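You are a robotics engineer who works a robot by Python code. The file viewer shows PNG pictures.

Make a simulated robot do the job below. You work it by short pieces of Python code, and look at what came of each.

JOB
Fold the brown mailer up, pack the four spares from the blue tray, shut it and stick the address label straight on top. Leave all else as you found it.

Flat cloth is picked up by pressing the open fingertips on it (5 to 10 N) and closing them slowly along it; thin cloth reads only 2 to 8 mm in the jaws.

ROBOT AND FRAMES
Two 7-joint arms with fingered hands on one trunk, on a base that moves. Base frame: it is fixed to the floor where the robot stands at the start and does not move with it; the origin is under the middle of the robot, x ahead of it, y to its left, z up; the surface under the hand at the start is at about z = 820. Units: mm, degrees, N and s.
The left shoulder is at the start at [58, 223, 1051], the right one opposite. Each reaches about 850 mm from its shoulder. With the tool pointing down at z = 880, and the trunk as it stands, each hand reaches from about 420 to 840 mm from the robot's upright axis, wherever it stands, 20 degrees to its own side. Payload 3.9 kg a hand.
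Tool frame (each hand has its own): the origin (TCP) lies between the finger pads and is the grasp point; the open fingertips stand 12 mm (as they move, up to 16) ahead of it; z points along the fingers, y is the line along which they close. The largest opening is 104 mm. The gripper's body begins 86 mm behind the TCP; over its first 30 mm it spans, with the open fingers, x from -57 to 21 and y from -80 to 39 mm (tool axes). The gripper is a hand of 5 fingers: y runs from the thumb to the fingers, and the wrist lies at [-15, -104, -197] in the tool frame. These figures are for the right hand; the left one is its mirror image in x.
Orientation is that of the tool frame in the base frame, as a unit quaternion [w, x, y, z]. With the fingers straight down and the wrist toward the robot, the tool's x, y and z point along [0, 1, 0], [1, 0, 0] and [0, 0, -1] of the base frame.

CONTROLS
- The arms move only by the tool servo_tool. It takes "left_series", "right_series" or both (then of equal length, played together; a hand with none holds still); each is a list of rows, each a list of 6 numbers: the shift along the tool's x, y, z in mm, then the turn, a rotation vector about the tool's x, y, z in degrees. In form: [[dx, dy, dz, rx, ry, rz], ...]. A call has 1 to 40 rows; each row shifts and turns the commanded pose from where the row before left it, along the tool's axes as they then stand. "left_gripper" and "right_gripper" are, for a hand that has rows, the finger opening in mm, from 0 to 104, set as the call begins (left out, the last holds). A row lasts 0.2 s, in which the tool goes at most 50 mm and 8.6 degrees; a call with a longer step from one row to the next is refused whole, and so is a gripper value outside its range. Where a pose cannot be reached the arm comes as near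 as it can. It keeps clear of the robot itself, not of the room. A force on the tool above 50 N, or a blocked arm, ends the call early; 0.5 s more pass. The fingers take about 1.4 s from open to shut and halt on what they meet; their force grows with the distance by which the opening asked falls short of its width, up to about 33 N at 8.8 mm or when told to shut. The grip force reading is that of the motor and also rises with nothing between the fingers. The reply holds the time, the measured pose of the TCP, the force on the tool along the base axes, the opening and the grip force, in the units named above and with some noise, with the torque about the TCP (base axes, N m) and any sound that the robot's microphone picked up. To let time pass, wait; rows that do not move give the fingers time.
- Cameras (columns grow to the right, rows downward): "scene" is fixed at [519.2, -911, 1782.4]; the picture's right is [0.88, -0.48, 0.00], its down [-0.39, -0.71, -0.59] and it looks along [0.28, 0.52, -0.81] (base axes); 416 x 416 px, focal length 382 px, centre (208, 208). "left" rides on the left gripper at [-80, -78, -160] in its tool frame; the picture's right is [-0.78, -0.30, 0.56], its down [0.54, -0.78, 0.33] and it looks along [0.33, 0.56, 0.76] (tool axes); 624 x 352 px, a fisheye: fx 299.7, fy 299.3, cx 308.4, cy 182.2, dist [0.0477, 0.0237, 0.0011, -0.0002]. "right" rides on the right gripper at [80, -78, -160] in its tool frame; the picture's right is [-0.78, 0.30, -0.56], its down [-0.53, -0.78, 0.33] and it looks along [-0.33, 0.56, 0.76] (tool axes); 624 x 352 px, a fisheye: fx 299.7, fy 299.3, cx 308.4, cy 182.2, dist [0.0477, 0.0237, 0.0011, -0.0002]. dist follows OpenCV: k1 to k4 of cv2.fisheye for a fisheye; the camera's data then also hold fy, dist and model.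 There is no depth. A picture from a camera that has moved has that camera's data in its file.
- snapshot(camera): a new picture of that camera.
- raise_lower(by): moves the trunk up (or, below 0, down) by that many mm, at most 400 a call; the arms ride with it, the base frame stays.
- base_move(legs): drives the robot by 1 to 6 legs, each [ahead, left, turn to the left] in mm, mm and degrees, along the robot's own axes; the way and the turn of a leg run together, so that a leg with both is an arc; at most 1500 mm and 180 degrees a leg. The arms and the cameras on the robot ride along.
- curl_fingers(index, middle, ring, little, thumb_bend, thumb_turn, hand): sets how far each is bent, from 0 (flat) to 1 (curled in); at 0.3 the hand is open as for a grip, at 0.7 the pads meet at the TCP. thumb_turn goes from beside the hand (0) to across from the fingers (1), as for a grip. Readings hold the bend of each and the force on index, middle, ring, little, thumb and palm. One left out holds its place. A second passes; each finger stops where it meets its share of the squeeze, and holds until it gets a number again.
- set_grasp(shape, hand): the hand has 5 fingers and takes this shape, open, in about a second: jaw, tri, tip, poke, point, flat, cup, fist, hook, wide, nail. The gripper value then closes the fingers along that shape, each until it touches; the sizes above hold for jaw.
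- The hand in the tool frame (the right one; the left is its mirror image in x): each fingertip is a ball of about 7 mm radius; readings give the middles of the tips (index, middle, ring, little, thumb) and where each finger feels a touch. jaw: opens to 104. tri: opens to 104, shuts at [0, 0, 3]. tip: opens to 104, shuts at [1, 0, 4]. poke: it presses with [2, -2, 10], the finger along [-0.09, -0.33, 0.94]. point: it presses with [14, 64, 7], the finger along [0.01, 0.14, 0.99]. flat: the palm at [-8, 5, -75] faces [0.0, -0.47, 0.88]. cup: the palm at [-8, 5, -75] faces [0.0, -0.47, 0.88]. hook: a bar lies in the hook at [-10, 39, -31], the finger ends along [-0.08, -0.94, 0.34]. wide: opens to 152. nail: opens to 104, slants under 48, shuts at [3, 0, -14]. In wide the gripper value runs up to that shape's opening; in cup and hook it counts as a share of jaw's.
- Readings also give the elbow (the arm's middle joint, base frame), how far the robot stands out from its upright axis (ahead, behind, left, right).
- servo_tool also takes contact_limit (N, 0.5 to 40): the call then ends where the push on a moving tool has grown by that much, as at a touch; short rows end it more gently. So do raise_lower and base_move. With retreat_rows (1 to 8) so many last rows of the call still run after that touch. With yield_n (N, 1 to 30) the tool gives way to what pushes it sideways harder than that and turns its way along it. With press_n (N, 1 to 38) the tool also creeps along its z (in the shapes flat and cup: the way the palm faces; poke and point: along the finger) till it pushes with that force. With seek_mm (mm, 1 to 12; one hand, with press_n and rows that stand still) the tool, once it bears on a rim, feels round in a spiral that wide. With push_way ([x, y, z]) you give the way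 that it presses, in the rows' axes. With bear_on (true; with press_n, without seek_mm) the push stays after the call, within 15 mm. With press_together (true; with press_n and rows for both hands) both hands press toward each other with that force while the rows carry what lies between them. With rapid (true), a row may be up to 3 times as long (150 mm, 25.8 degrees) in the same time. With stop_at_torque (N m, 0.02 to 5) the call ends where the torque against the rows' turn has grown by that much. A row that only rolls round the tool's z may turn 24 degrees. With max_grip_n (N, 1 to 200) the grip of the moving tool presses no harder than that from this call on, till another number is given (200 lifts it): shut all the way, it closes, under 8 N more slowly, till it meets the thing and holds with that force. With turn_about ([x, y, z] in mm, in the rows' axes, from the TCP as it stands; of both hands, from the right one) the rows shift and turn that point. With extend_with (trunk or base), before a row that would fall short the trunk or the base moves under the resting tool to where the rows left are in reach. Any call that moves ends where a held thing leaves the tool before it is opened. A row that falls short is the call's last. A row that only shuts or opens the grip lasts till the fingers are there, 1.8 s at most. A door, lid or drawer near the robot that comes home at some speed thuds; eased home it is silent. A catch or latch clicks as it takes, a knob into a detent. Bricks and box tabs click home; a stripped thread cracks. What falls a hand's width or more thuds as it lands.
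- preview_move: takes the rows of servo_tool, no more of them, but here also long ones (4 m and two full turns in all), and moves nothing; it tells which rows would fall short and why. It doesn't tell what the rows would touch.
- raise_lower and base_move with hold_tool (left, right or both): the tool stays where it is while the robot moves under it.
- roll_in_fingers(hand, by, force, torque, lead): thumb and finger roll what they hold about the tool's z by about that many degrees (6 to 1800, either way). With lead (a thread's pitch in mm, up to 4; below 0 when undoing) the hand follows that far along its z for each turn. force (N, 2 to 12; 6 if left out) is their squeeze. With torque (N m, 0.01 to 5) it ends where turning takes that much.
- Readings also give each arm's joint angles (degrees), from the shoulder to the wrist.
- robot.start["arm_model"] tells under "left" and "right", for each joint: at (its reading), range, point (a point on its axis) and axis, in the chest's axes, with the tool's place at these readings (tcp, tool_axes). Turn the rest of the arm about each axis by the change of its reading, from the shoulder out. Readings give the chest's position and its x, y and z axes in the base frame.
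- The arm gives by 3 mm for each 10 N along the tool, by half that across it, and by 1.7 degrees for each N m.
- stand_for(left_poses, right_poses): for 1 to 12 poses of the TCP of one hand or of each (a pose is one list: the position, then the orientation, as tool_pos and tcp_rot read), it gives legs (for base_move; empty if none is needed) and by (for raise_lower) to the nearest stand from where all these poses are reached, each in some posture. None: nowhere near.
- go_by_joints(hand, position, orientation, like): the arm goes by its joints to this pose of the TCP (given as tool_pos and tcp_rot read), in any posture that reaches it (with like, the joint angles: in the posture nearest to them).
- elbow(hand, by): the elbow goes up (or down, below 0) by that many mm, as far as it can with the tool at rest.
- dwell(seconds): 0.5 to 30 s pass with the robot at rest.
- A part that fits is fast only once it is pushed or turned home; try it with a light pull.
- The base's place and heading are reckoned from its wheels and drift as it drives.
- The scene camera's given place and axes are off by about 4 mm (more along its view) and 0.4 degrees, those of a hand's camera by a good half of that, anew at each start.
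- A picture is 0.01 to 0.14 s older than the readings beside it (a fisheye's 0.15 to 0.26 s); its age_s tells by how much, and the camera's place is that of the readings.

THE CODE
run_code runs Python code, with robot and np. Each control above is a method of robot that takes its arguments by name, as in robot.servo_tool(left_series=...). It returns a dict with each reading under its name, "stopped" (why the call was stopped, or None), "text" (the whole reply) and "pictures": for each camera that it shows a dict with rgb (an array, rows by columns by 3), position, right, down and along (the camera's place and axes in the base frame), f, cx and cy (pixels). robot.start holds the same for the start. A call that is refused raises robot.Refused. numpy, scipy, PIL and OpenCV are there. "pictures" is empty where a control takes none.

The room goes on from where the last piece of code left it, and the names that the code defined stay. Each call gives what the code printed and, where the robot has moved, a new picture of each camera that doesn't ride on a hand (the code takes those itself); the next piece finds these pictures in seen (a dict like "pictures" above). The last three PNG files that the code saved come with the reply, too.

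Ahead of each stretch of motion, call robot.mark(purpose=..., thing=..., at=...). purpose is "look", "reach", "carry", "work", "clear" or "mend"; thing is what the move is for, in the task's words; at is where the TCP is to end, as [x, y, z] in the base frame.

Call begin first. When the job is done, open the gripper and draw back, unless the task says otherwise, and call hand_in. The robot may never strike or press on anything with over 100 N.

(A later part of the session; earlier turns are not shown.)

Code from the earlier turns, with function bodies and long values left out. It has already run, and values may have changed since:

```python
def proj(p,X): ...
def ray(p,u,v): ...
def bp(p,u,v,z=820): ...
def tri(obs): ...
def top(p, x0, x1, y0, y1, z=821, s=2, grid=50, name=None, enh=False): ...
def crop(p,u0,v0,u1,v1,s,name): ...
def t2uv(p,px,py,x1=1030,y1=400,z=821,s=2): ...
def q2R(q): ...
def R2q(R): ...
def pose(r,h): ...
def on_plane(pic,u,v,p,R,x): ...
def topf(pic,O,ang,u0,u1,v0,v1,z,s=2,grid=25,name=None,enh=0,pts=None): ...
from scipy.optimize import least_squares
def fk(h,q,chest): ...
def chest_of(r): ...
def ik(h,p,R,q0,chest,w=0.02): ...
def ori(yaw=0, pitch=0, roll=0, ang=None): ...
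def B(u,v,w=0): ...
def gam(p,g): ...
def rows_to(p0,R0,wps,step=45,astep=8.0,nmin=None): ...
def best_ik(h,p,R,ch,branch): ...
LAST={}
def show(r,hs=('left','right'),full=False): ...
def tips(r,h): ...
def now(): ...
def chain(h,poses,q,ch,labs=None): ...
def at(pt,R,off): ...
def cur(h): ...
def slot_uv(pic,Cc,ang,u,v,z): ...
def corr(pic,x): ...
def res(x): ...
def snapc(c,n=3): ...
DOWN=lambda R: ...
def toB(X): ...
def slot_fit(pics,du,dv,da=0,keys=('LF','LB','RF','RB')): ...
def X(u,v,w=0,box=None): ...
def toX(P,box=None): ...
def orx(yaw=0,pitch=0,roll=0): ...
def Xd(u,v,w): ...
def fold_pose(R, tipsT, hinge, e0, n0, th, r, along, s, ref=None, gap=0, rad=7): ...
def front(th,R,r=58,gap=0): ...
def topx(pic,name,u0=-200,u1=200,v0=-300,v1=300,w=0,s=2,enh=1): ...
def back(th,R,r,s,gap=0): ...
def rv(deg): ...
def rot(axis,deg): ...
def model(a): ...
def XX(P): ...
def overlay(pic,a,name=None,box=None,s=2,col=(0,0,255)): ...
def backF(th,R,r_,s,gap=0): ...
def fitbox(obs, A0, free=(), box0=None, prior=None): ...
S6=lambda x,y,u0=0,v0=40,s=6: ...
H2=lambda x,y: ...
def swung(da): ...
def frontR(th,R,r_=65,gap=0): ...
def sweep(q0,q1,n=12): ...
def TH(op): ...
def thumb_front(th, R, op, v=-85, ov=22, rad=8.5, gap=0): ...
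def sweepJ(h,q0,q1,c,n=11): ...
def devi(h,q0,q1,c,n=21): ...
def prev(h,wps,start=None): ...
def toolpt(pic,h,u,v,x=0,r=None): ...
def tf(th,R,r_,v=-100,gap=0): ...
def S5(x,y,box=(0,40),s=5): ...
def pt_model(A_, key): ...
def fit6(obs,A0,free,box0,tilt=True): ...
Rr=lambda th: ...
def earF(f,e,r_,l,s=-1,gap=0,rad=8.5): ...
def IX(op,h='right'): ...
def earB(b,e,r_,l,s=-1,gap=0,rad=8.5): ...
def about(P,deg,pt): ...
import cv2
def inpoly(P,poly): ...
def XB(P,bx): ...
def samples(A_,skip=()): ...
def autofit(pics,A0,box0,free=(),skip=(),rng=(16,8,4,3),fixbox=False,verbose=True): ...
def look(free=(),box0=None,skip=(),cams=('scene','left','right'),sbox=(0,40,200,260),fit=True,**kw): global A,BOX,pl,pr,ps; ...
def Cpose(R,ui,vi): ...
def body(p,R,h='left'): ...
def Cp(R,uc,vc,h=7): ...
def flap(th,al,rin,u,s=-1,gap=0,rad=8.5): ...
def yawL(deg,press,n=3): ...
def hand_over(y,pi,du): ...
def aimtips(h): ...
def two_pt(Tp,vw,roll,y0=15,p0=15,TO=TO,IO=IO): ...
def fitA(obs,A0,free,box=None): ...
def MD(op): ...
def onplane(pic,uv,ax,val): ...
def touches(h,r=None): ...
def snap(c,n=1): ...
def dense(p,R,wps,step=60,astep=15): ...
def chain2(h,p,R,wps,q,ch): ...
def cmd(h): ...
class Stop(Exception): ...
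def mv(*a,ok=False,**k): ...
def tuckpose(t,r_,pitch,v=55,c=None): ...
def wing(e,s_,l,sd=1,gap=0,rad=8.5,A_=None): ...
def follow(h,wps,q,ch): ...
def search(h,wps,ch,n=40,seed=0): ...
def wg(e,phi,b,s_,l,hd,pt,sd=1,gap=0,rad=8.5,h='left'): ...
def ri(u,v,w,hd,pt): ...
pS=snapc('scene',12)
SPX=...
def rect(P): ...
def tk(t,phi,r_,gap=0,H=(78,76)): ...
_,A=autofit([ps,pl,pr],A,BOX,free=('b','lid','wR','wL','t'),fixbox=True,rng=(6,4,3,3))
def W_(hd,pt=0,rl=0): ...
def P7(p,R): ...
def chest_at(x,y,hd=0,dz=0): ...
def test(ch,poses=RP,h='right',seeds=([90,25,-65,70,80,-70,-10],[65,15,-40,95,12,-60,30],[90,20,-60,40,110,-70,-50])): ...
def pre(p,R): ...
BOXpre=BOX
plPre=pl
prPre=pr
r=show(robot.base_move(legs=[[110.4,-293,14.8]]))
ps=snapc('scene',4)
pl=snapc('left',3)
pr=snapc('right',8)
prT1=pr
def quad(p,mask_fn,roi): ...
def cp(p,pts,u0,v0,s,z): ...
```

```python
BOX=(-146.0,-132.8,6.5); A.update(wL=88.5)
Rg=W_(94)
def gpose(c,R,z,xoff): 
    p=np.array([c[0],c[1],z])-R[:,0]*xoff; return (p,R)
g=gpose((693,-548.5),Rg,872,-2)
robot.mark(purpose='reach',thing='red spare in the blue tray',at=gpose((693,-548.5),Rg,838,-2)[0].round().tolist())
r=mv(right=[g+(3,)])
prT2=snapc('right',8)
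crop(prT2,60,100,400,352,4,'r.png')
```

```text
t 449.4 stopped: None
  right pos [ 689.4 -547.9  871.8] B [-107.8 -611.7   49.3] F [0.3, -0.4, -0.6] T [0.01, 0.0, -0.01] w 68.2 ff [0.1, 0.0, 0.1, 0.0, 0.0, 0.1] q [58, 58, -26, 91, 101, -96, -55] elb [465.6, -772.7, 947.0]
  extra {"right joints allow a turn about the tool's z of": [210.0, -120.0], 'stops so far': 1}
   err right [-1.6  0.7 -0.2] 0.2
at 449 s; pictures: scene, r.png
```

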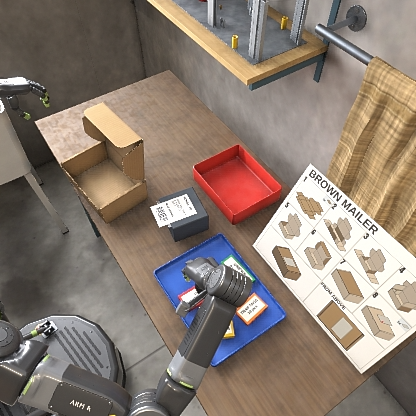

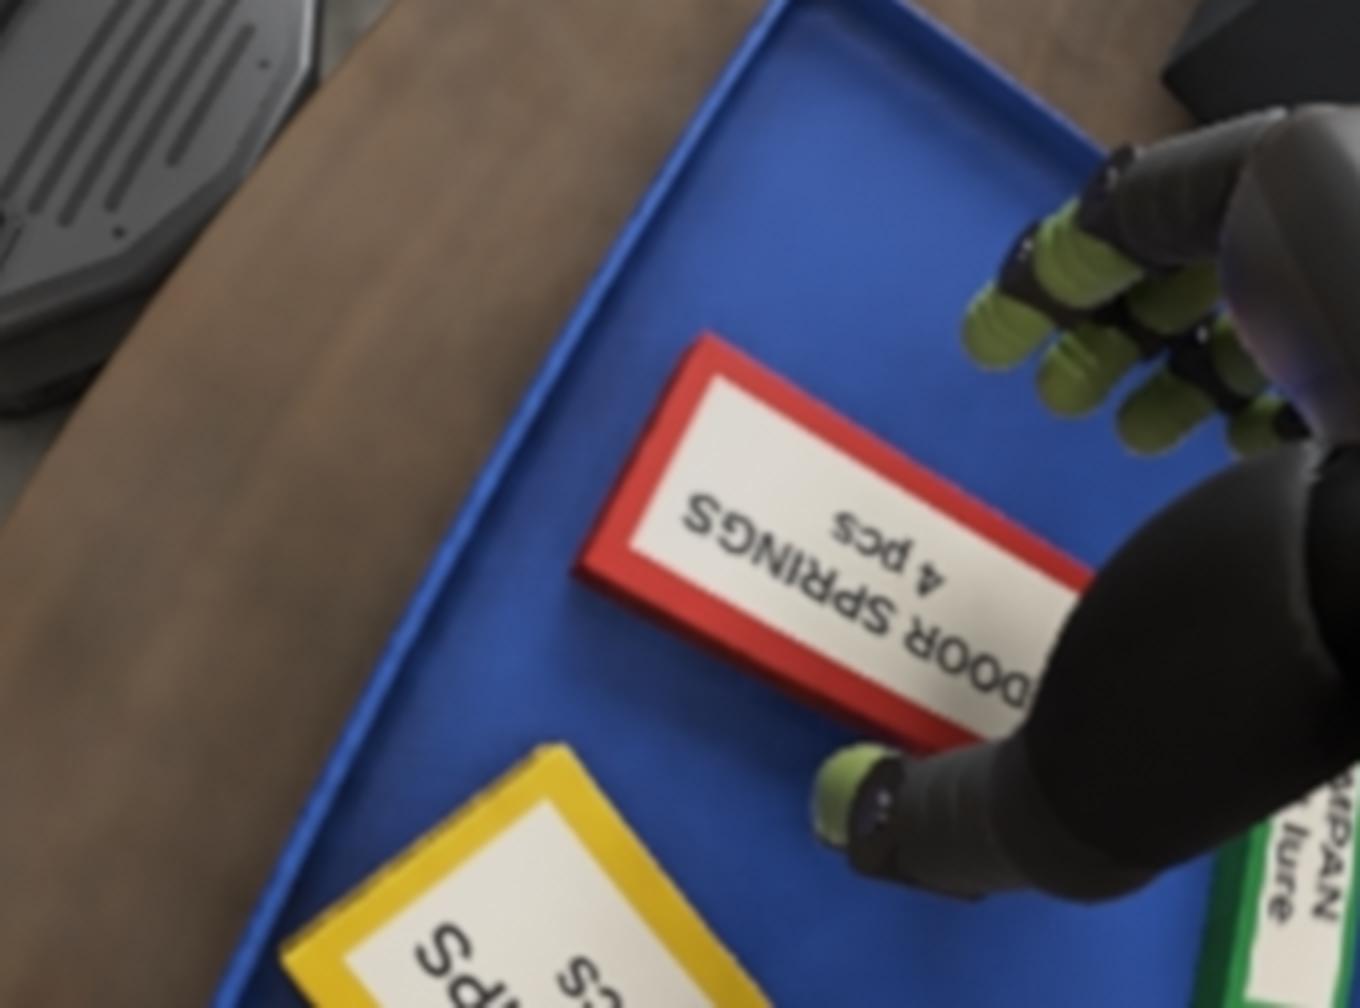

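```python
from scipy.ndimage import map_coordinates, gaussian_filter
def samp(p,P,sig=0.6):
    uv=proj(p,P); I=p['rgb'].astype(float)
    return np.stack([map_coordinates(gaussian_filter(I[...,c],sig),[uv[...,1],uv[...,0]],order=1,mode='nearest') for c in range(3)],-1)
def planez(p1,p2,poly,z0=840,off=True):
    # poly: pixel polygon in p2
    m=np.zeros(p2['rgb'].shape[:2],np.uint8); cv2.fillPoly(m,[np.round(poly).astype(np.int32)],1); vs,us=np.nonzero(m)
    D=np.array([ray(p2,u,v) for u,v in zip(us,vs)]); I2=np.stack([gaussian_filter(p2['rgb'][...,c].astype(float),0.8)[vs,us] for c in range(3)],-1)
    def f(x,sig):
        P=p2['position']+D*((x[0]-p2['position'][2])/D[:,2])[:,None]+np.array([x[1],x[2],0])*off
        I1=samp(p1,P,sig); g=(I1*I2).sum()/(I1*I1).sum(); return np.r_[(g*I1-I2).ravel(),x[1:]*3]
    x=np.array([z0,0,0.])
    for sig in (1.5,0.6): s=least_squares(f,x,args=(sig,),diff_step=None,x_scale=1,loss='soft_l1',f_scale=10); x=s.x
    return x.round(1),round(np.sqrt(np.mean(s.fun**2)),1)
def c2(pts,u0=60,v0=100,s=4): return np.array(pts)/s+[u0-.5,v0-.5]
red2=c2([(708,345),(1070,580),(1020,700),(940,735),(592,555)]); yel2=c2([(555,760),(750,1000),(330,1000),(300,960)])
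for o in (True,False):
    print('red',planez(prT1,prT2,red2,off=o)); print('yel',planez(prT1,prT2,yel2,off=o))
for a,b in [((413,107),(717,372)),((335,246),(629,546)),((269,440),(548,798)),((106,559),(342,959)),((403,71),(707,329))]:
    print(tri([(prT1,110+a[0]/4-.5,190+a[1]/4-.5),(prT2,60+b[0]/4-.5,100+b[1]/4-.5)]))
```

```text
red (array([841. ,   1.5,  -1.1]), np.float64(16.0))
yel (array([837.5,   1.1,  -1.3]), np.float64(6.8))
red (array([850.6,   0. ,   0. ]), np.float64(26.2))
yel (array([823.5,   0. ,   0. ]), np.float64(20.2))
(array([ 647.03381055, -535.18119216,  844.72605543]), [array([-0.7, -0.8]), array([0.8, 1. ])])
(array([ 648.78989846, -571.38401468,  847.6194931 ]), [array([-0.4, -0.7]), array([0.6, 1. ])])
(array([ 660.81043567, -610.34625353,  829.23813502]), [array([ 0. , -0.9]), array([0. , 1.1])])
(array([ 647.70520856, -650.92422425,  801.01157975]), [array([ 0.4, -0.3]), array([-0.5,  0.4])])
(array([ 640.8230714 , -530.90045092,  847.55753945]), [array([-0.5, -0.5]), array([0.6, 0.6])])
at 449 s; pictures: none, as the robot has not moved
```

```python
P=cp(prT2,[(707,329),(573,565),(1095,570)],60,100,4,841)
e=(P[2]-P[0]); e/=np.linalg.norm(e); cR=(P[0]+P[1])/2+e*49; print(P,cR,np.degrees(np.arctan2(e[1],e[0])),np.linalg.norm(P[1]-P[0]))
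g=gpose(cR,Rg,838,-2)
robot.mark(purpose='reach',thing='red spare in the blue tray',at=g[0].round().tolist())
r=mv(right=[(g[0]+[0,0,10],Rg,2),(g[0],Rg,2)])
r=show(robot.servo_tool(right_series=[[0.]*6],right_gripper=30,max_grip_n=12),('right',))
prG=snapc('right',4); crop(prG,60,60,460,352,3,'r.png')
print(r['right_fingertips'])
```

```text
[[ 641.06998839 -527.19250946  841.        ]
 [ 642.97100824 -576.92221788  841.        ]
 [ 733.83762377 -520.3627608   841.        ]] [ 690.88824046 -548.45961759  841.        ] 4.2106393808059925 49.76603034291533
t 450.8 stopped: None
  right pos [ 690.2 -548.2  836.8] B [-107.  -612.1   14.3] F [0.9, -0.5, 0.0] T [-0.04, 0.0, 0.0] w 68.2 ff [0.0, 0.1, 0.0, 0.0, 0.1, 0.1] q [53, 59, -26, 91, 99, -93, -58] elb [453.8, -776.7, 937.5]
  extra {"right joints allow a turn about the tool's z of": [210.0, -120.0], 'stops so far': 1}
   err right [ 1.3  0.4 -1.2] 0.1
t 452.1 stopped: None
  right pos [ 690.3 -548.5  836.9] B [-107.  -612.4   14.4] F [0.1, 0.3, 0.0] T [0.0, 0.02, -0.01] w 45.3 ff [6.8, 3.2, 1.5, 0.0, 11.6, 0.0] q [53, 59, -26, 91, 99, -93, -58] elb [453.8, -776.7, 937.5]
  extra {'left_mean force': [0.15, 0.1, 0.01], 'right_mean force': [0.07, 0.16, -0.08], 'right_touch': [[6.2, 25.1, 3.5], [-10.8, 24.1, 3.6], [-27.0, 24.0, 0.3], None, [1.3, -25.0, 2.2]], "right joints allow a turn about the tool's z of": [210.0, -120.0], 'stops so far': 1}
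[[6.1, 29.0, 4.2], [-10.8, 30.8, 2.8], [-27.5, 29.0, 1.2], [-42.9, 25.7, -12.2], [0.5, -30.1, 2.8]]
at 452 s; pictures: scene, r.png
```

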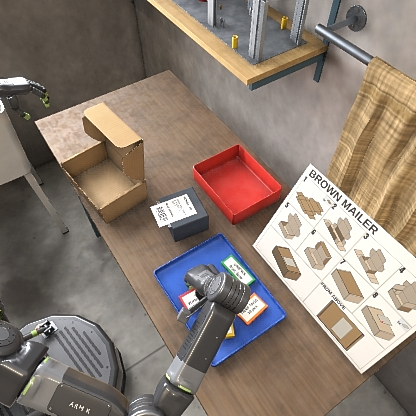

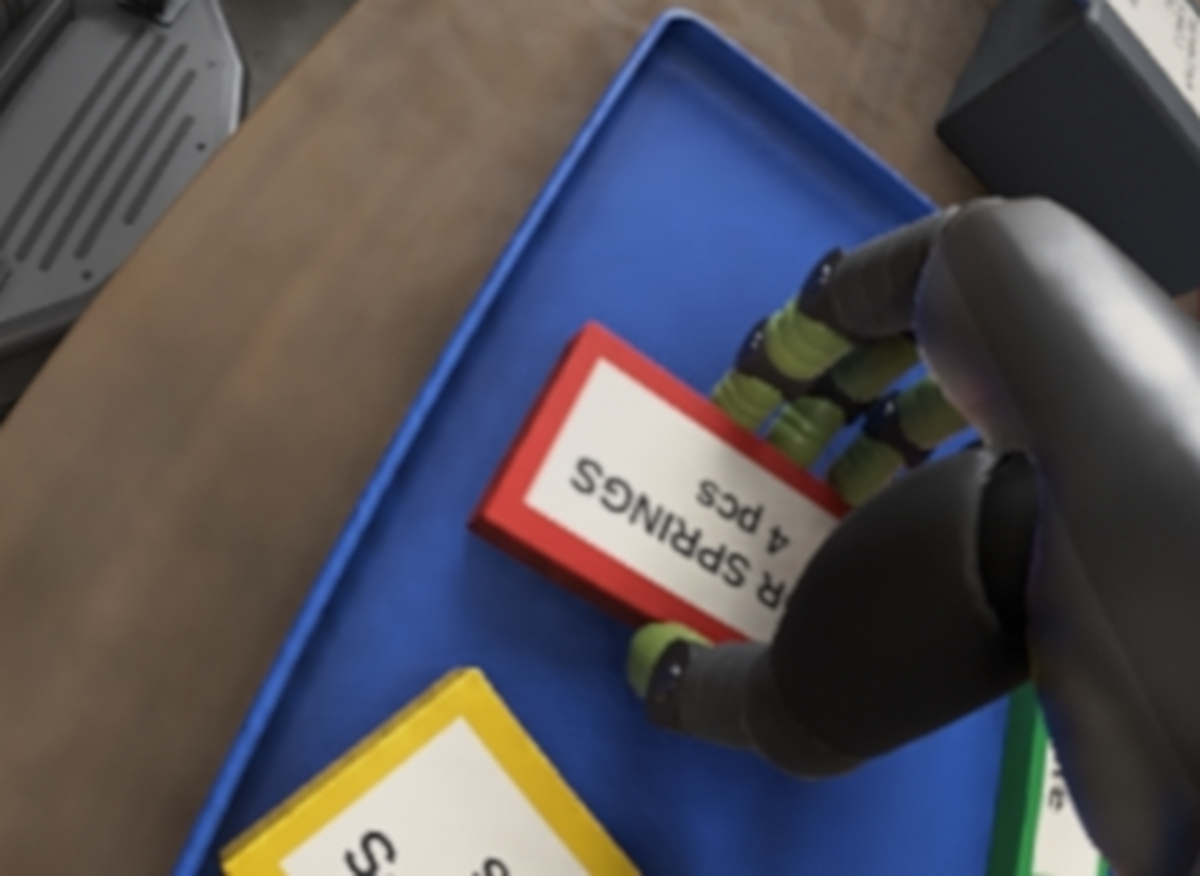

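```python
def inhand(p,pts,u0,v0,s,zt):
    pp,R=cur('right'); out=[]
    for x,y in pts:
        d=R.T@ray(p,u0+x/s-.5,v0+y/s-.5); o=R.T@(p['position']-pp); out.append(o+d*(zt-o[2])/d[2])
    return np.array(out)
for zt in (-3,-5,-7): print(zt,inhand(prG,[(592,319),(471,515),(845,505)],60,60,3,zt).round(1).tolist())
p,R=cur('right')
def carry_wps(p,R,vT,hd0):
    return [(p+[-2,2,45],R,2),(np.array([632,-440,935.]),W_(min(hd0,72),3)),(np.array([572,-310,945.]),W_(min(hd0,45),7)),(X(-85,-112,120),orx(12,8)),(X(-52,min(-12,vT),113),orx(3,5)),(X(-6,vT,100),orx(0,1),2)]
wC=carry_wps(p,R,51,94)
ch=chest_of(LAST['r'])
chain2('right',p,R,wC+[(X(-1,52,16),orx(0))],np.array(LAST['r']['right_joint angles']),ch)
prev('right',wC+[(X(-1,52,16),orx(0))])
```

```text
-3 [[47.2, 23.3, -3.0], [50.9, -26.5, -3.0], [-25.8, 19.0, -3.0]]
-5 [[47.6, 22.0, -5.0], [51.2, -27.2, -5.0], [-24.4, 17.8, -5.0]]
-7 [[48.0, 20.7, -7.0], [51.6, -27.9, -7.0], [-23.1, 16.5, -7.0]]
0 [ 688. -546.  882.] [ 59  58 -26  91 101 -97 -54] 0.0 0.0 elb [ 466. -771.  949.] wr [ 711. -649. 1079.]
1 [ 632. -440.  935.] [ 62  56 -26 116  90 -87  -8] 0.0 0.0 elb [ 477. -759.  949.] wr [ 611. -554. 1127.]
2 [ 572. -310.  945.] [  73   33  -42  134   56 -101   45] 0.0 0.0 elb [ 544. -642.  939.] wr [ 492. -411. 1128.]
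3 [ 548. -201.  942.] [  88   10  -65  122   42 -115   78] 0.0 0.0 elb [ 572. -504.  993.] wr [ 434. -267. 1123.]
4 [560. -96. 936.] [  91   -7  -70   96   38 -113   82] 0.0 0.0 elb [ 546. -405. 1012.] wr [ 447. -141. 1123.]
5 [593. -25. 922.] [  94  -18  -70   69   37 -103   76] 0.0 0.0 elb [ 515. -350. 1028.] wr [ 490.  -62. 1118.]
6 [598. -23. 838.] [ 86 -17 -76  68  33 -96  79] 0.0 0.0 elb [ 512. -357.  983.] wr [ 498.  -59. 1036.]
every row is in reach
right fingertips at the last pose, as now bent (base frame): [[625.0, -11.0, 838.0], [630.0, -28.0, 839.0], [632.0, -44.0, 841.0], [632.0, -59.0, 854.0], [568.0, -28.0, 839.0]]
at 452 s; pictures: scene
```

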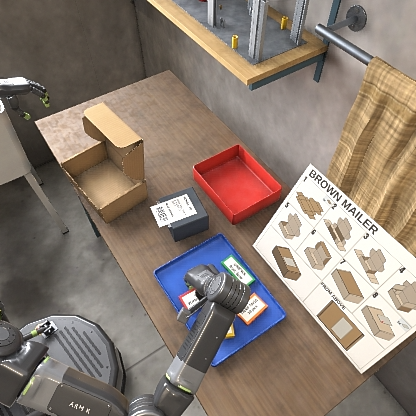

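```python
wC[-1]=(X(-5,50,100),orx(2.5,1),2)
robot.mark(purpose='carry',thing='red spare into the mailer',at=X(-1,50.5,15).round().tolist())
r=mv(right=wC)
print(r['right_fingertips'])
look(free=('lid',),cams=('left','right'),rng=(6,4,3))
```

```text
t 456.1 stopped: None
  right pos [593.9 -25.3 925.9] B [-156.7  -82.7  103.4] F [0.2, -0.5, -0.1] T [0.01, 0.0, 0.0] w 43.8 ff [6.9, 3.2, 1.6, 0.1, 11.6, 0.0] q [111, -14, -90, 72, 63, -88, 86] elb [525.4, -372.1, 1117.3]
  extra {'right_touch': [[6.3, 24.4, 4.2], [-11.3, 24.2, 3.9], [-28.3, 24.1, -0.5], None, [-0.6, -25.9, 3.4]], "right joints allow a turn about the tool's z of": [20.0, -120.0], 'stops so far': 1}
   err right [-0.2  0.9  3.4] 0.2
[[6.1, 29.0, 4.2], [-11.3, 30.5, 4.2], [-27.9, 30.0, -0.5], [-42.9, 25.7, -12.2], [-0.8, -30.6, 2.1]]
box [-139.7 -133.8    8.3] {'lid': -2.4} n [38, 98] med res 0.8
L [[-9.0, 276.0, 172.0], [-8.0, 292.0, 172.0], [-6.0, 308.0, 177.0], [-5.0, 324.0, 189.0], [-76.0, 288.0, 155.0]]
R [[20.0, 59.0, 100.0], [21.0, 42.0, 100.0], [21.0, 25.0, 104.0], [16.0, 10.0, 116.0], [-40.0, 52.0, 101.0]]
at 456 s; pictures: scene, s.png, l.png, r.png
```

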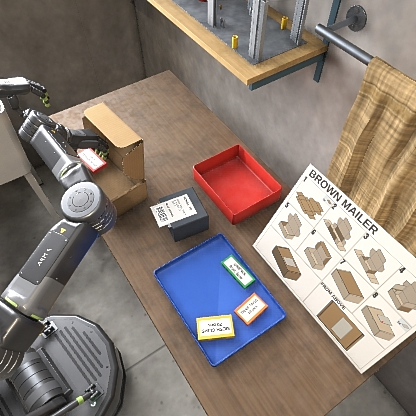

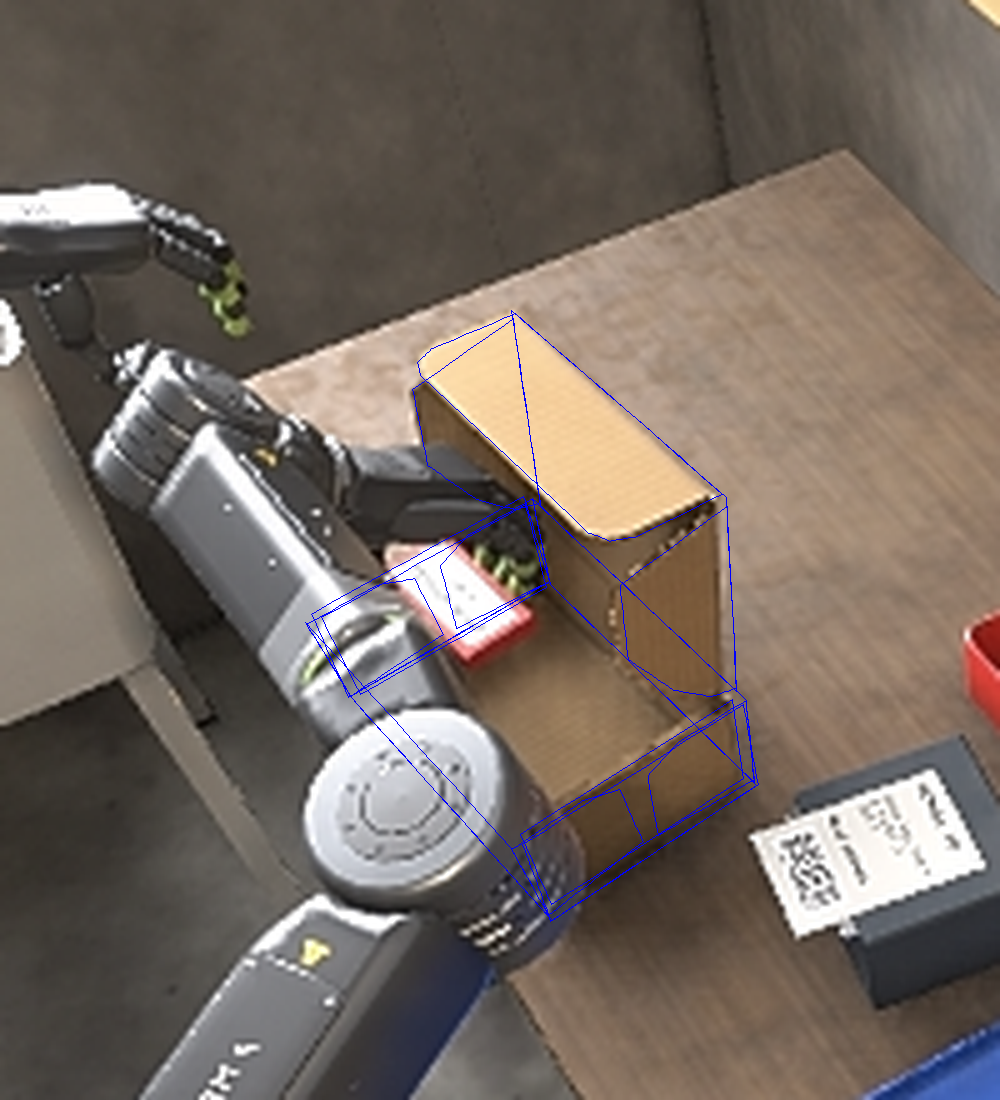

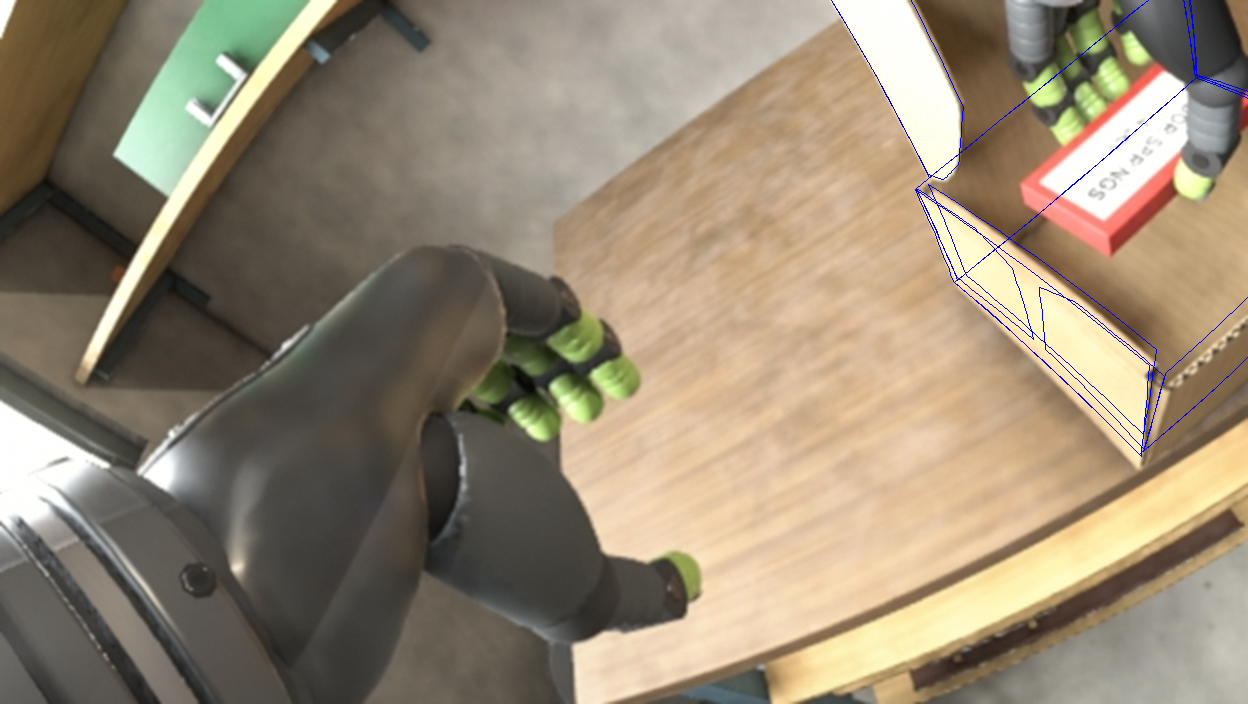

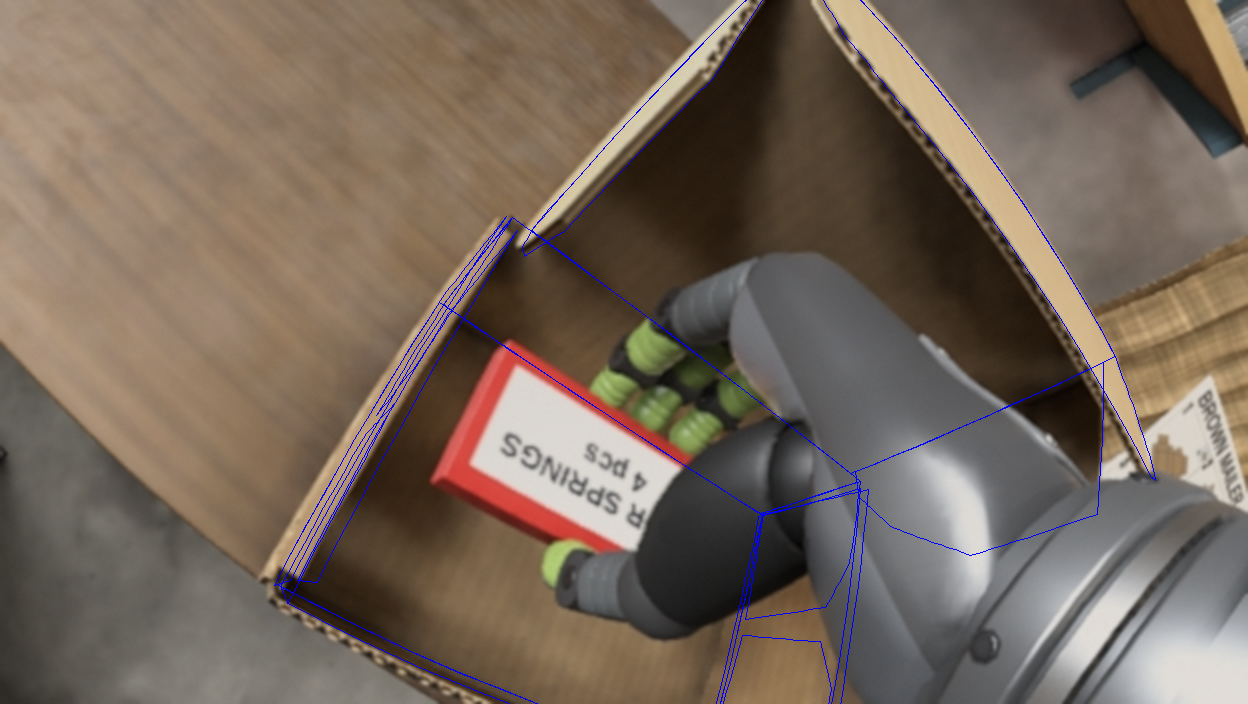

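```python
BOX=(-146.0,-132.8,6.5); A.update(lid=-4)
pp,R=cur('right')
for a,b in [((1021,183),(510,339)),((1110,229),(433,473))]:
    Xp,e=tri([(pl,a[0]/2-.5,a[1]/2-.5),(pr,b[0]/2-.5,b[1]/2-.5)]); print(toX(Xp).round(1),(R.T@(Xp-pp)).round(1),e)
    for dz in (12,14,16): print(dz,(proj(pl,Xp-[0,0,dz])+.5)*2)
print(toX(pp))
overlay(pr,A,'r.png',(100,60,400,352),4); overlay(pl,A,'l.png',(400,0,624,260),5)
```

```text
[ 16.5  96.7 103.3] [44.8 23.4  0.6] [array([-1.1, -0.4]), array([-0.2,  1.5])]
12 [1023.96480046  201.45056491]
14 [1024.7616291  204.5553792]
16 [1025.54540732  207.63280332]
[-37.8  98.3 112.6] [ 48.7 -30.6  -9.8] [array([-2. , -0.3]), array([0.3, 2.9])]
12 [1108.08689527  249.87261655]
14 [1108.4090687   253.30730872]
16 [1108.72020432  256.70299145]
[ -4.98177744  50.94381871 103.4       ]
at 456 s; pictures: r.png, l.png
```

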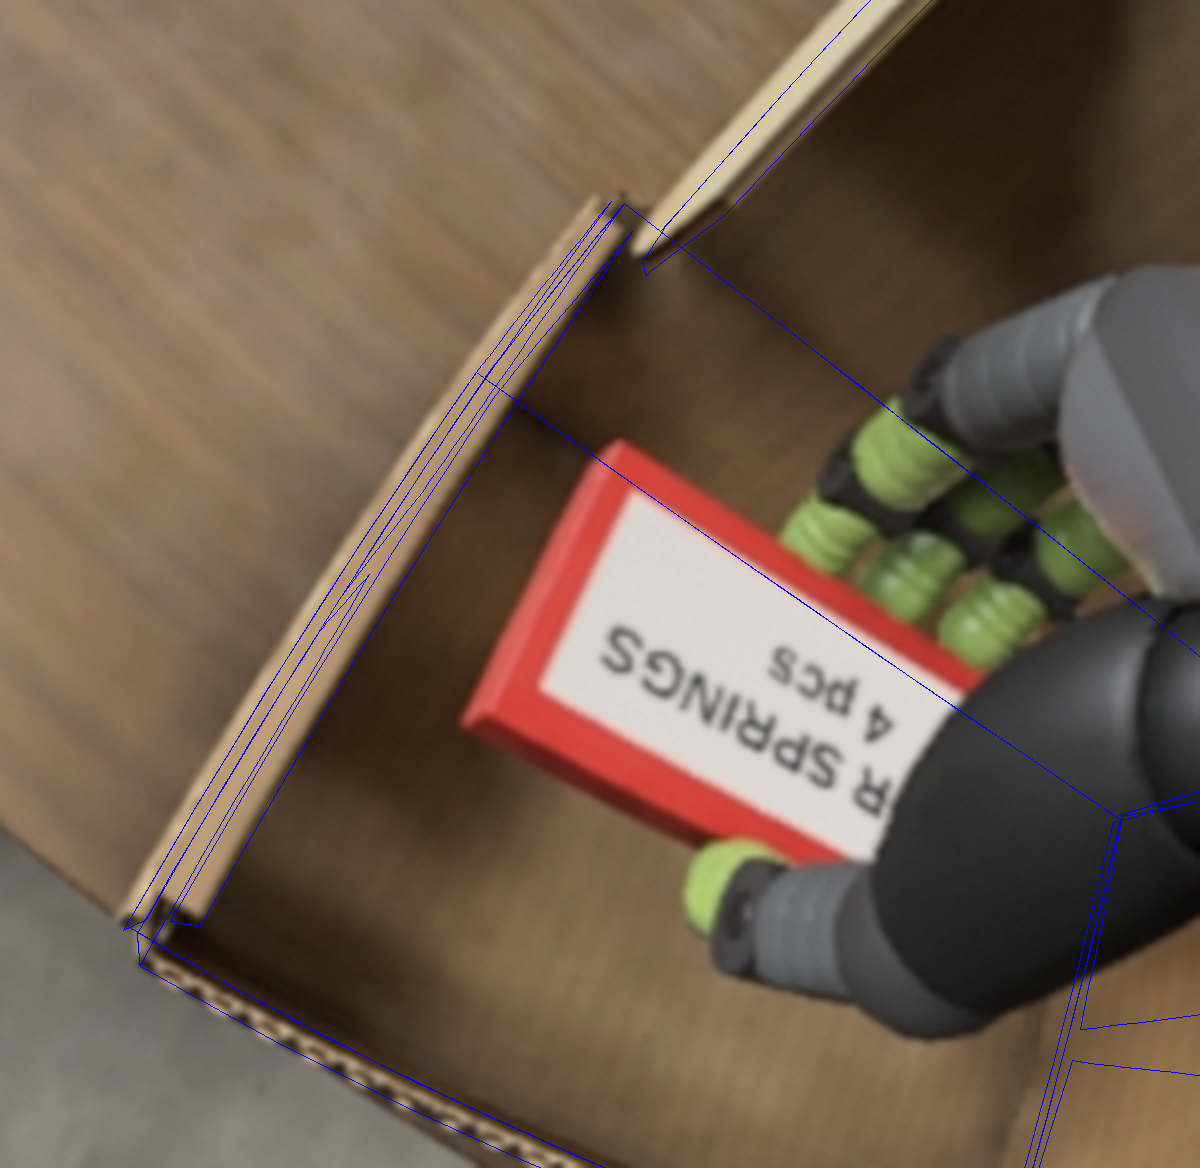

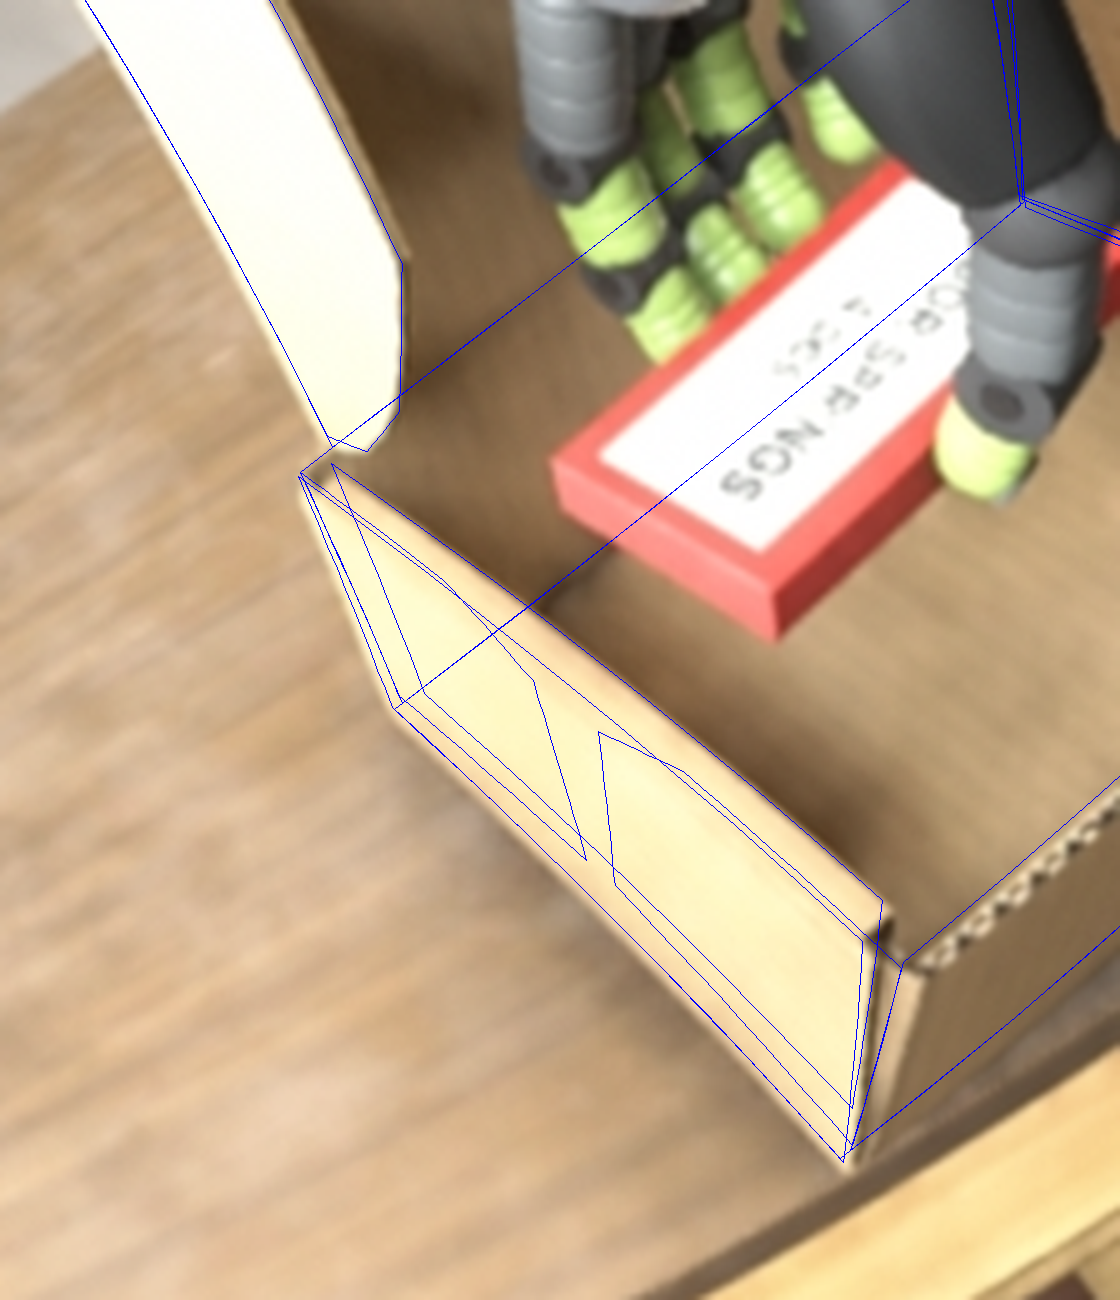

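```python
Rp=orx(2,0)
robot.mark(purpose='carry',thing='red spare into the mailer',at=X(-1,53.5,14).round().tolist())
r=mv(right=[(X(-2,53.5,55),Rp,2),(X(-1,53.5,21),Rp,2)])
r=mv(right=[(X(-1,53.5,10),Rp,4)],contact_limit=2.5,ok=True)
print(toX(cur('right')[0]))
```

```text
t 457.3 stopped: None
  right pos [596.7 -21.7 843.7] B [-153.6  -79.4   21.2] F [0.2, -0.6, -0.9] T [0.03, 0.0, -0.01] w 43.8 ff [6.9, 3.0, 1.3, 0.1, 11.3, 0.0] q [101, -15, -93, 70, 56, -85, 89] elb [528.8, -367.8, 1057.8]
  extra {'right_touch': [[6.2, 24.2, 3.8], [-10.9, 24.0, 4.2], [-28.6, 24.1, 0.1], None, [0.2, -26.0, 3.9]], "right joints allow a turn about the tool's z of": [20.0, -120.0], 'stops so far': 1}
   err right [-0.6  0.3  0.2] 0.4
t 458.8 stopped: stopped in row 4 (right hand): the force on the tool changed by as much as was asked; the commanded pose now lies on the row's line, as far along as the tool got
  right pos [597.6 -21.4 836.2] B [-152.7  -79.2   13.7] F [0.4, 0.6, -0.1] T [0.01, 0.02, 0.02] w 44.0 ff [7.0, 3.2, 1.4, 0.1, 11.3, 0.0] q [99, -15, -93, 70, 54, -85, 89] elb [531.0, -367.8, 1047.5]
  extra {'right_touch': [[6.1, 23.6, 4.4], [-11.8, 23.7, 3.8], [-27.4, 24.7, -0.5], None, [0.0, -26.2, 2.8]], "right joints allow a turn about the tool's z of": [20.0, -120.0], 'stops so far': 1, 'stopped in row 4 (right hand)': "the force on the tool changed by as much as was asked; the commanded pose now lies on the row's line, as far along as the tool got"}
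   err right [0.3 0.6 3.7] 0.4
[-0.57452722 54.02215356 13.7       ]
at 459 s; pictures: scene
```

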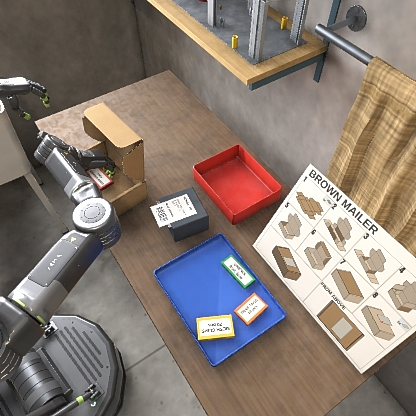

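```python
SP={}
for k,z in (('yellow',838),('green',838),('orange',838),('red',838)):
    P=np.array([bp(pS,145+x/7-.5,225+y/7-.5,z) for x,y in SPX[k]]); SP[k]=rect(P); print(k,SP[k])
cY=SP['yellow'][0][:2]+[-1.5,-7]; Ry=W_(68)
gY=gpose(cY,Ry,870,-11)
def back_wps(vT): return [(X(-3,vT,60),orx(1,0),2),(X(-10,vT-3,102),orx(0,1),1),(X(-54,min(-12,vT),113),orx(3,5)),(X(-87,-112,120),orx(12,8)),(np.array([572,-310,942.]),W_(42,7))]
p,R=cur('right')
robot.mark(purpose='clear',thing='red spare',at=X(-10,50,102).round().tolist())
r=show(robot.servo_tool(right_series=[[0.]*6],right_gripper=70),('right',))
robot.mark(purpose='reach',thing='yellow spare in the blue tray',at=gpose(cY,Ry,837,-11)[0].round().tolist())
r=mv(right=back_wps(54)+[(np.array([640,-530,915.]),W_(62,2)),gY+(3,)])
prY=snapc('right',6); crop(prY,60,60,460,352,3,'r.png')
pl=snapc('left',2); ps=snapc('scene',3); overlay(ps,A,'s.png',(50,90,160,230),7)
```

```text
yellow (array([ 689.5, -637.5,  838. ]), np.float64(90.9), np.float64(55.6), np.float64(-21.7), np.float64(68.1))
green (array([ 820.7, -531. ,  838. ]), np.float64(99.5), np.float64(39.2), np.float64(-80.0), np.float64(9.5))
orange (array([ 795., -639.,  838.]), np.float64(75.0), np.float64(47.9), np.float64(12.6), np.float64(-75.5))
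red (array([ 696.2, -539. ,  838. ]), np.float64(98.8), np.float64(48.0), np.float64(4.9), np.float64(-82.9))
t 460.9 stopped: None
  right pos [597.2 -23.2 836.3] B [-153.2  -80.9   13.8] F [-0.5, 0.4, 0.3] T [0.0, -0.03, 0.07] w 70.7 ff [0.0, 0.1, 0.0, 0.0, 0.0, 0.0] q [99, -14, -93, 70, 54, -85, 89] elb [531.7, -365.2, 1048.9]
  extra {'left_mean force': [-0.09, 0.06, 0.11], 'right_mean force': [0.07, -0.06, 0.03], "right joints allow a turn about the tool's z of": [20.0, -120.0], 'stops so far': 1}
t 465.4 stopped: None
  right pos [ 680.2 -639.3  874.7] B [-125.1 -702.    52.2] F [-0.6, -0.5, -0.9] T [0.01, 0.04, 0.0] w 70.7 ff [0.0, 0.1, 0.1, 0.0, 0.0, 0.0] q [93, 87, -79, 97, 116, -68, -48] elb [372.8, -849.7, 1049.5]
  extra {"right joints allow a turn about the tool's z of": [200.0, -140.0], 'stops so far': 1}
   err right [2.4 1.1 4.7] 0.3
at 465 s; pictures: scene, r.png, s.png
```

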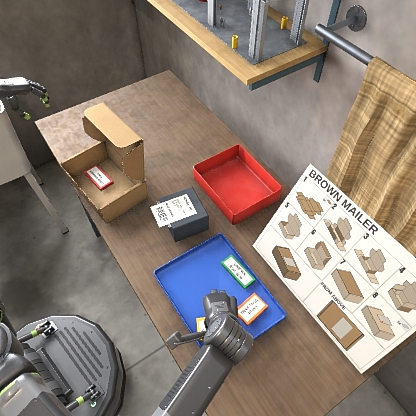

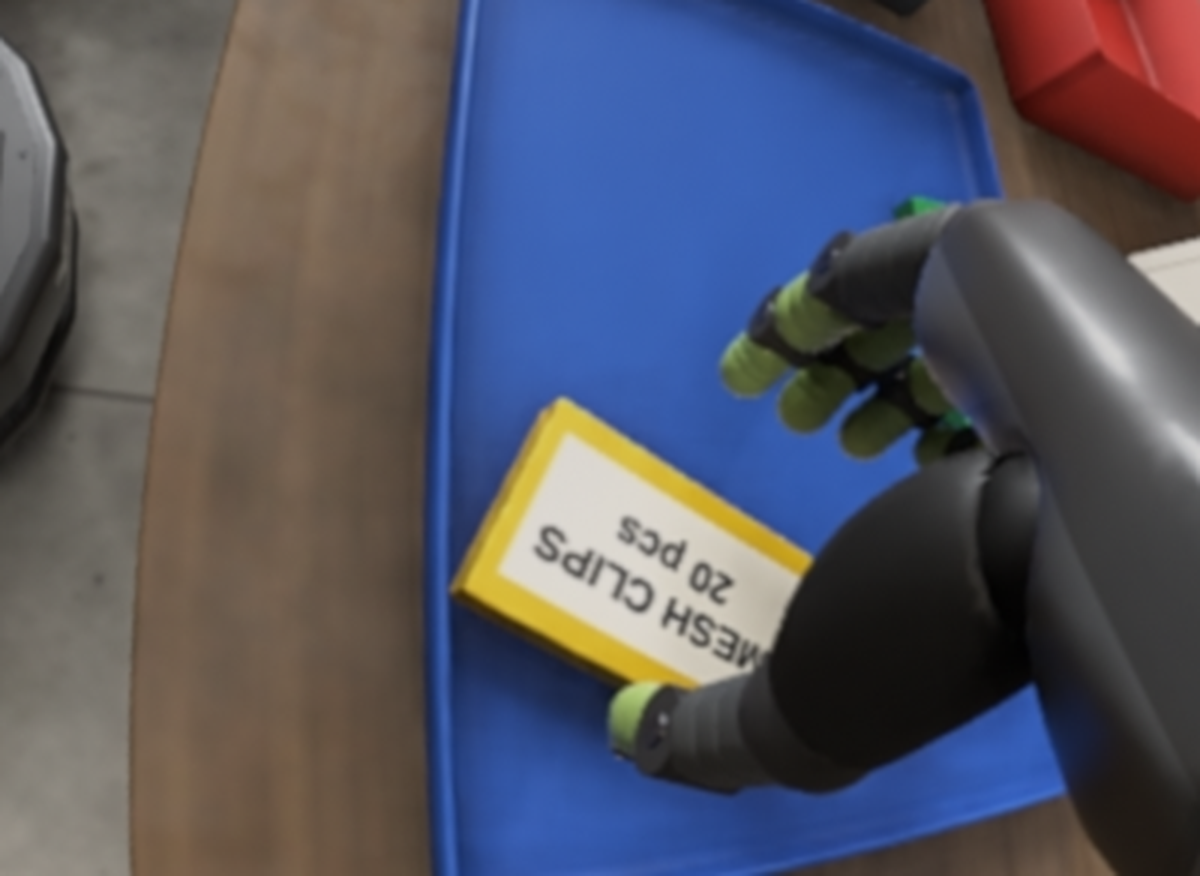

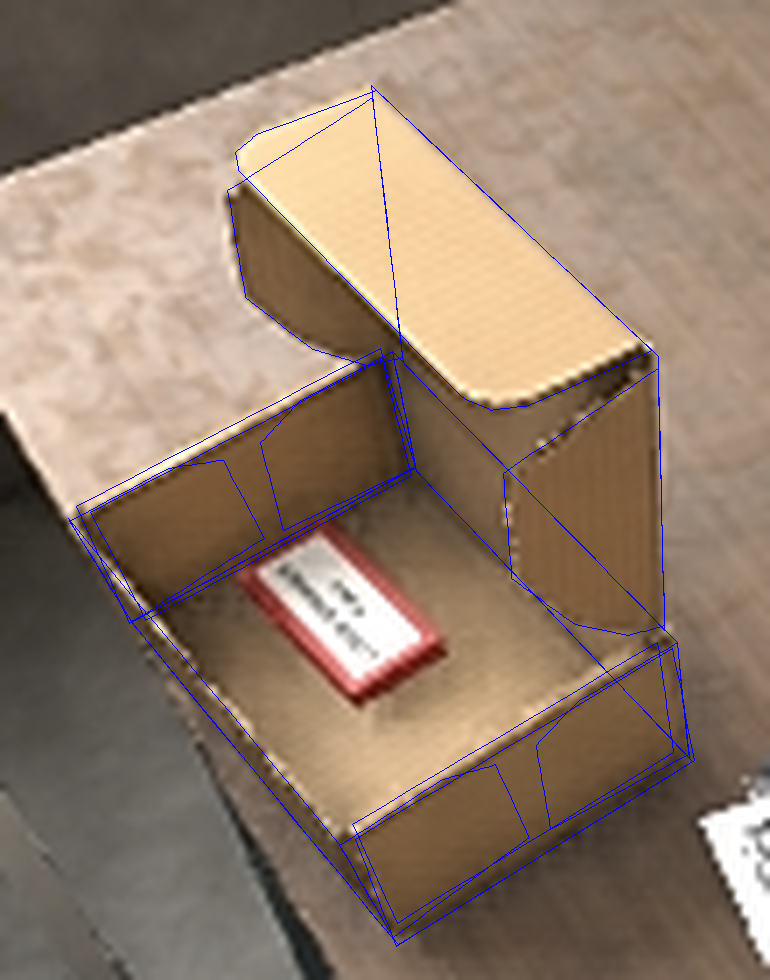

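```python
print('red in box',toX(cp(ps,[(245,573),(322,522),(443,637),(358,690)],50,90,7,837.5)).round(1).tolist())
for a,b in [((548,798),(567,432)),((342,959),(497,571))]:
    print(tri([(prT2,60+a[0]/4-.5,100+a[1]/4-.5),(prY,60+b[0]/3-.5,60+b[1]/3-.5)]))
P=cp(prY,[(562,396),(462,588),(812,555)],60,60,3,837)
e=(P[2]-P[0]); e/=np.linalg.norm(e); cY=(P[0]+P[1])/2+e*45.5; hdY=np.degrees(np.arctan2(e[1],e[0]))+90; print(P,cY,hdY,np.linalg.norm(P[1]-P[0]))
```

```text
red in box [[-24.5, 97.8, 15.0], [19.7, 102.7, 15.0], [25.6, 4.1, 15.0], [-20.7, 2.1, 15.0]]
(array([ 659.27527541, -610.52543913,  835.61792882]), [array([0.2, 0.4]), array([-0.3, -0.2])])
(array([ 643.22669481, -647.50383474,  837.09887586]), [array([0.2, 0.4]), array([-0.3, -0.2])])
[[ 656.93886867 -602.05270153  837.        ]
 [ 635.44084058 -652.4617355   837.        ]
 [ 734.68702855 -634.07911797  837.        ]] [ 688.26033239 -644.58710314  837.        ] 67.6120090696338 54.80178754298909
at 465 s; pictures: none, as the robot has not moved
```

```python
Ry=W_(hdY); g=gpose(cY,Ry,836.5,-11)
robot.mark(purpose='reach',thing='yellow spare in the blue tray',at=g[0].round().tolist())
r=mv(right=[(g[0]+[0,0,12],Ry,2),(g[0],Ry,2)])
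r=show(robot.servo_tool(right_series=[[0.]*6],right_gripper=35,max_grip_n=12),('right',))
prG=snapc('right',4); crop(prG,60,60,460,352,3,'r.png')
print(r['right_fingertips'])
```

```text
t 467.3 stopped: None
  right pos [ 677.  -640.3  835.4] B [-128.3 -702.7   12.9] F [0.2, -0.5, 3.3] T [0.08, -0.08, -0.01] w 70.3 ff [0.3, 3.0, 0.1, 0.0, 0.1, 0.0] q [89, 88, -81, 98, 117, -62, -50] elb [368.5, -850.7, 1049.9]
  extra {'right_touch': [[9.1, 45.5, 11.8], [-8.5, 40.5, 12.1], None, None, None], "right joints allow a turn about the tool's z of": [190.0, -140.0], 'stops so far': 1}
   err right [-1.1  0.1 -1.1] 0.1
t 468.7 stopped: None
  right pos [ 676.7 -640.   836.9] B [-128.6 -702.4   14.4] F [-1.0, 1.0, 3.4] T [0.16, 0.0, 0.01] w 48.5 ff [10.5, 4.1, 1.2, 0.0, 11.7, 0.0] q [89, 88, -81, 98, 117, -62, -50] elb [368.5, -850.7, 1049.9]
  extra {'left_mean force': [-0.06, -0.05, -0.2], 'right_mean force': [0.35, 0.2, 3.56], 'right_touch': [[6.3, 28.8, 7.3], [-10.3, 26.0, 3.5], [-27.6, 26.4, 0.3], None, [0.1, -29.2, 2.9]], "right joints allow a turn about the tool's z of": [190.0, -140.0], 'stops so far': 1}
[[5.6, 30.7, 3.7], [-11.0, 31.1, 4.8], [-27.9, 31.3, -0.2], [-41.5, 27.1, -13.3], [0.6, -34.3, 3.0]]
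at 469 s; pictures: scene, r.png
```

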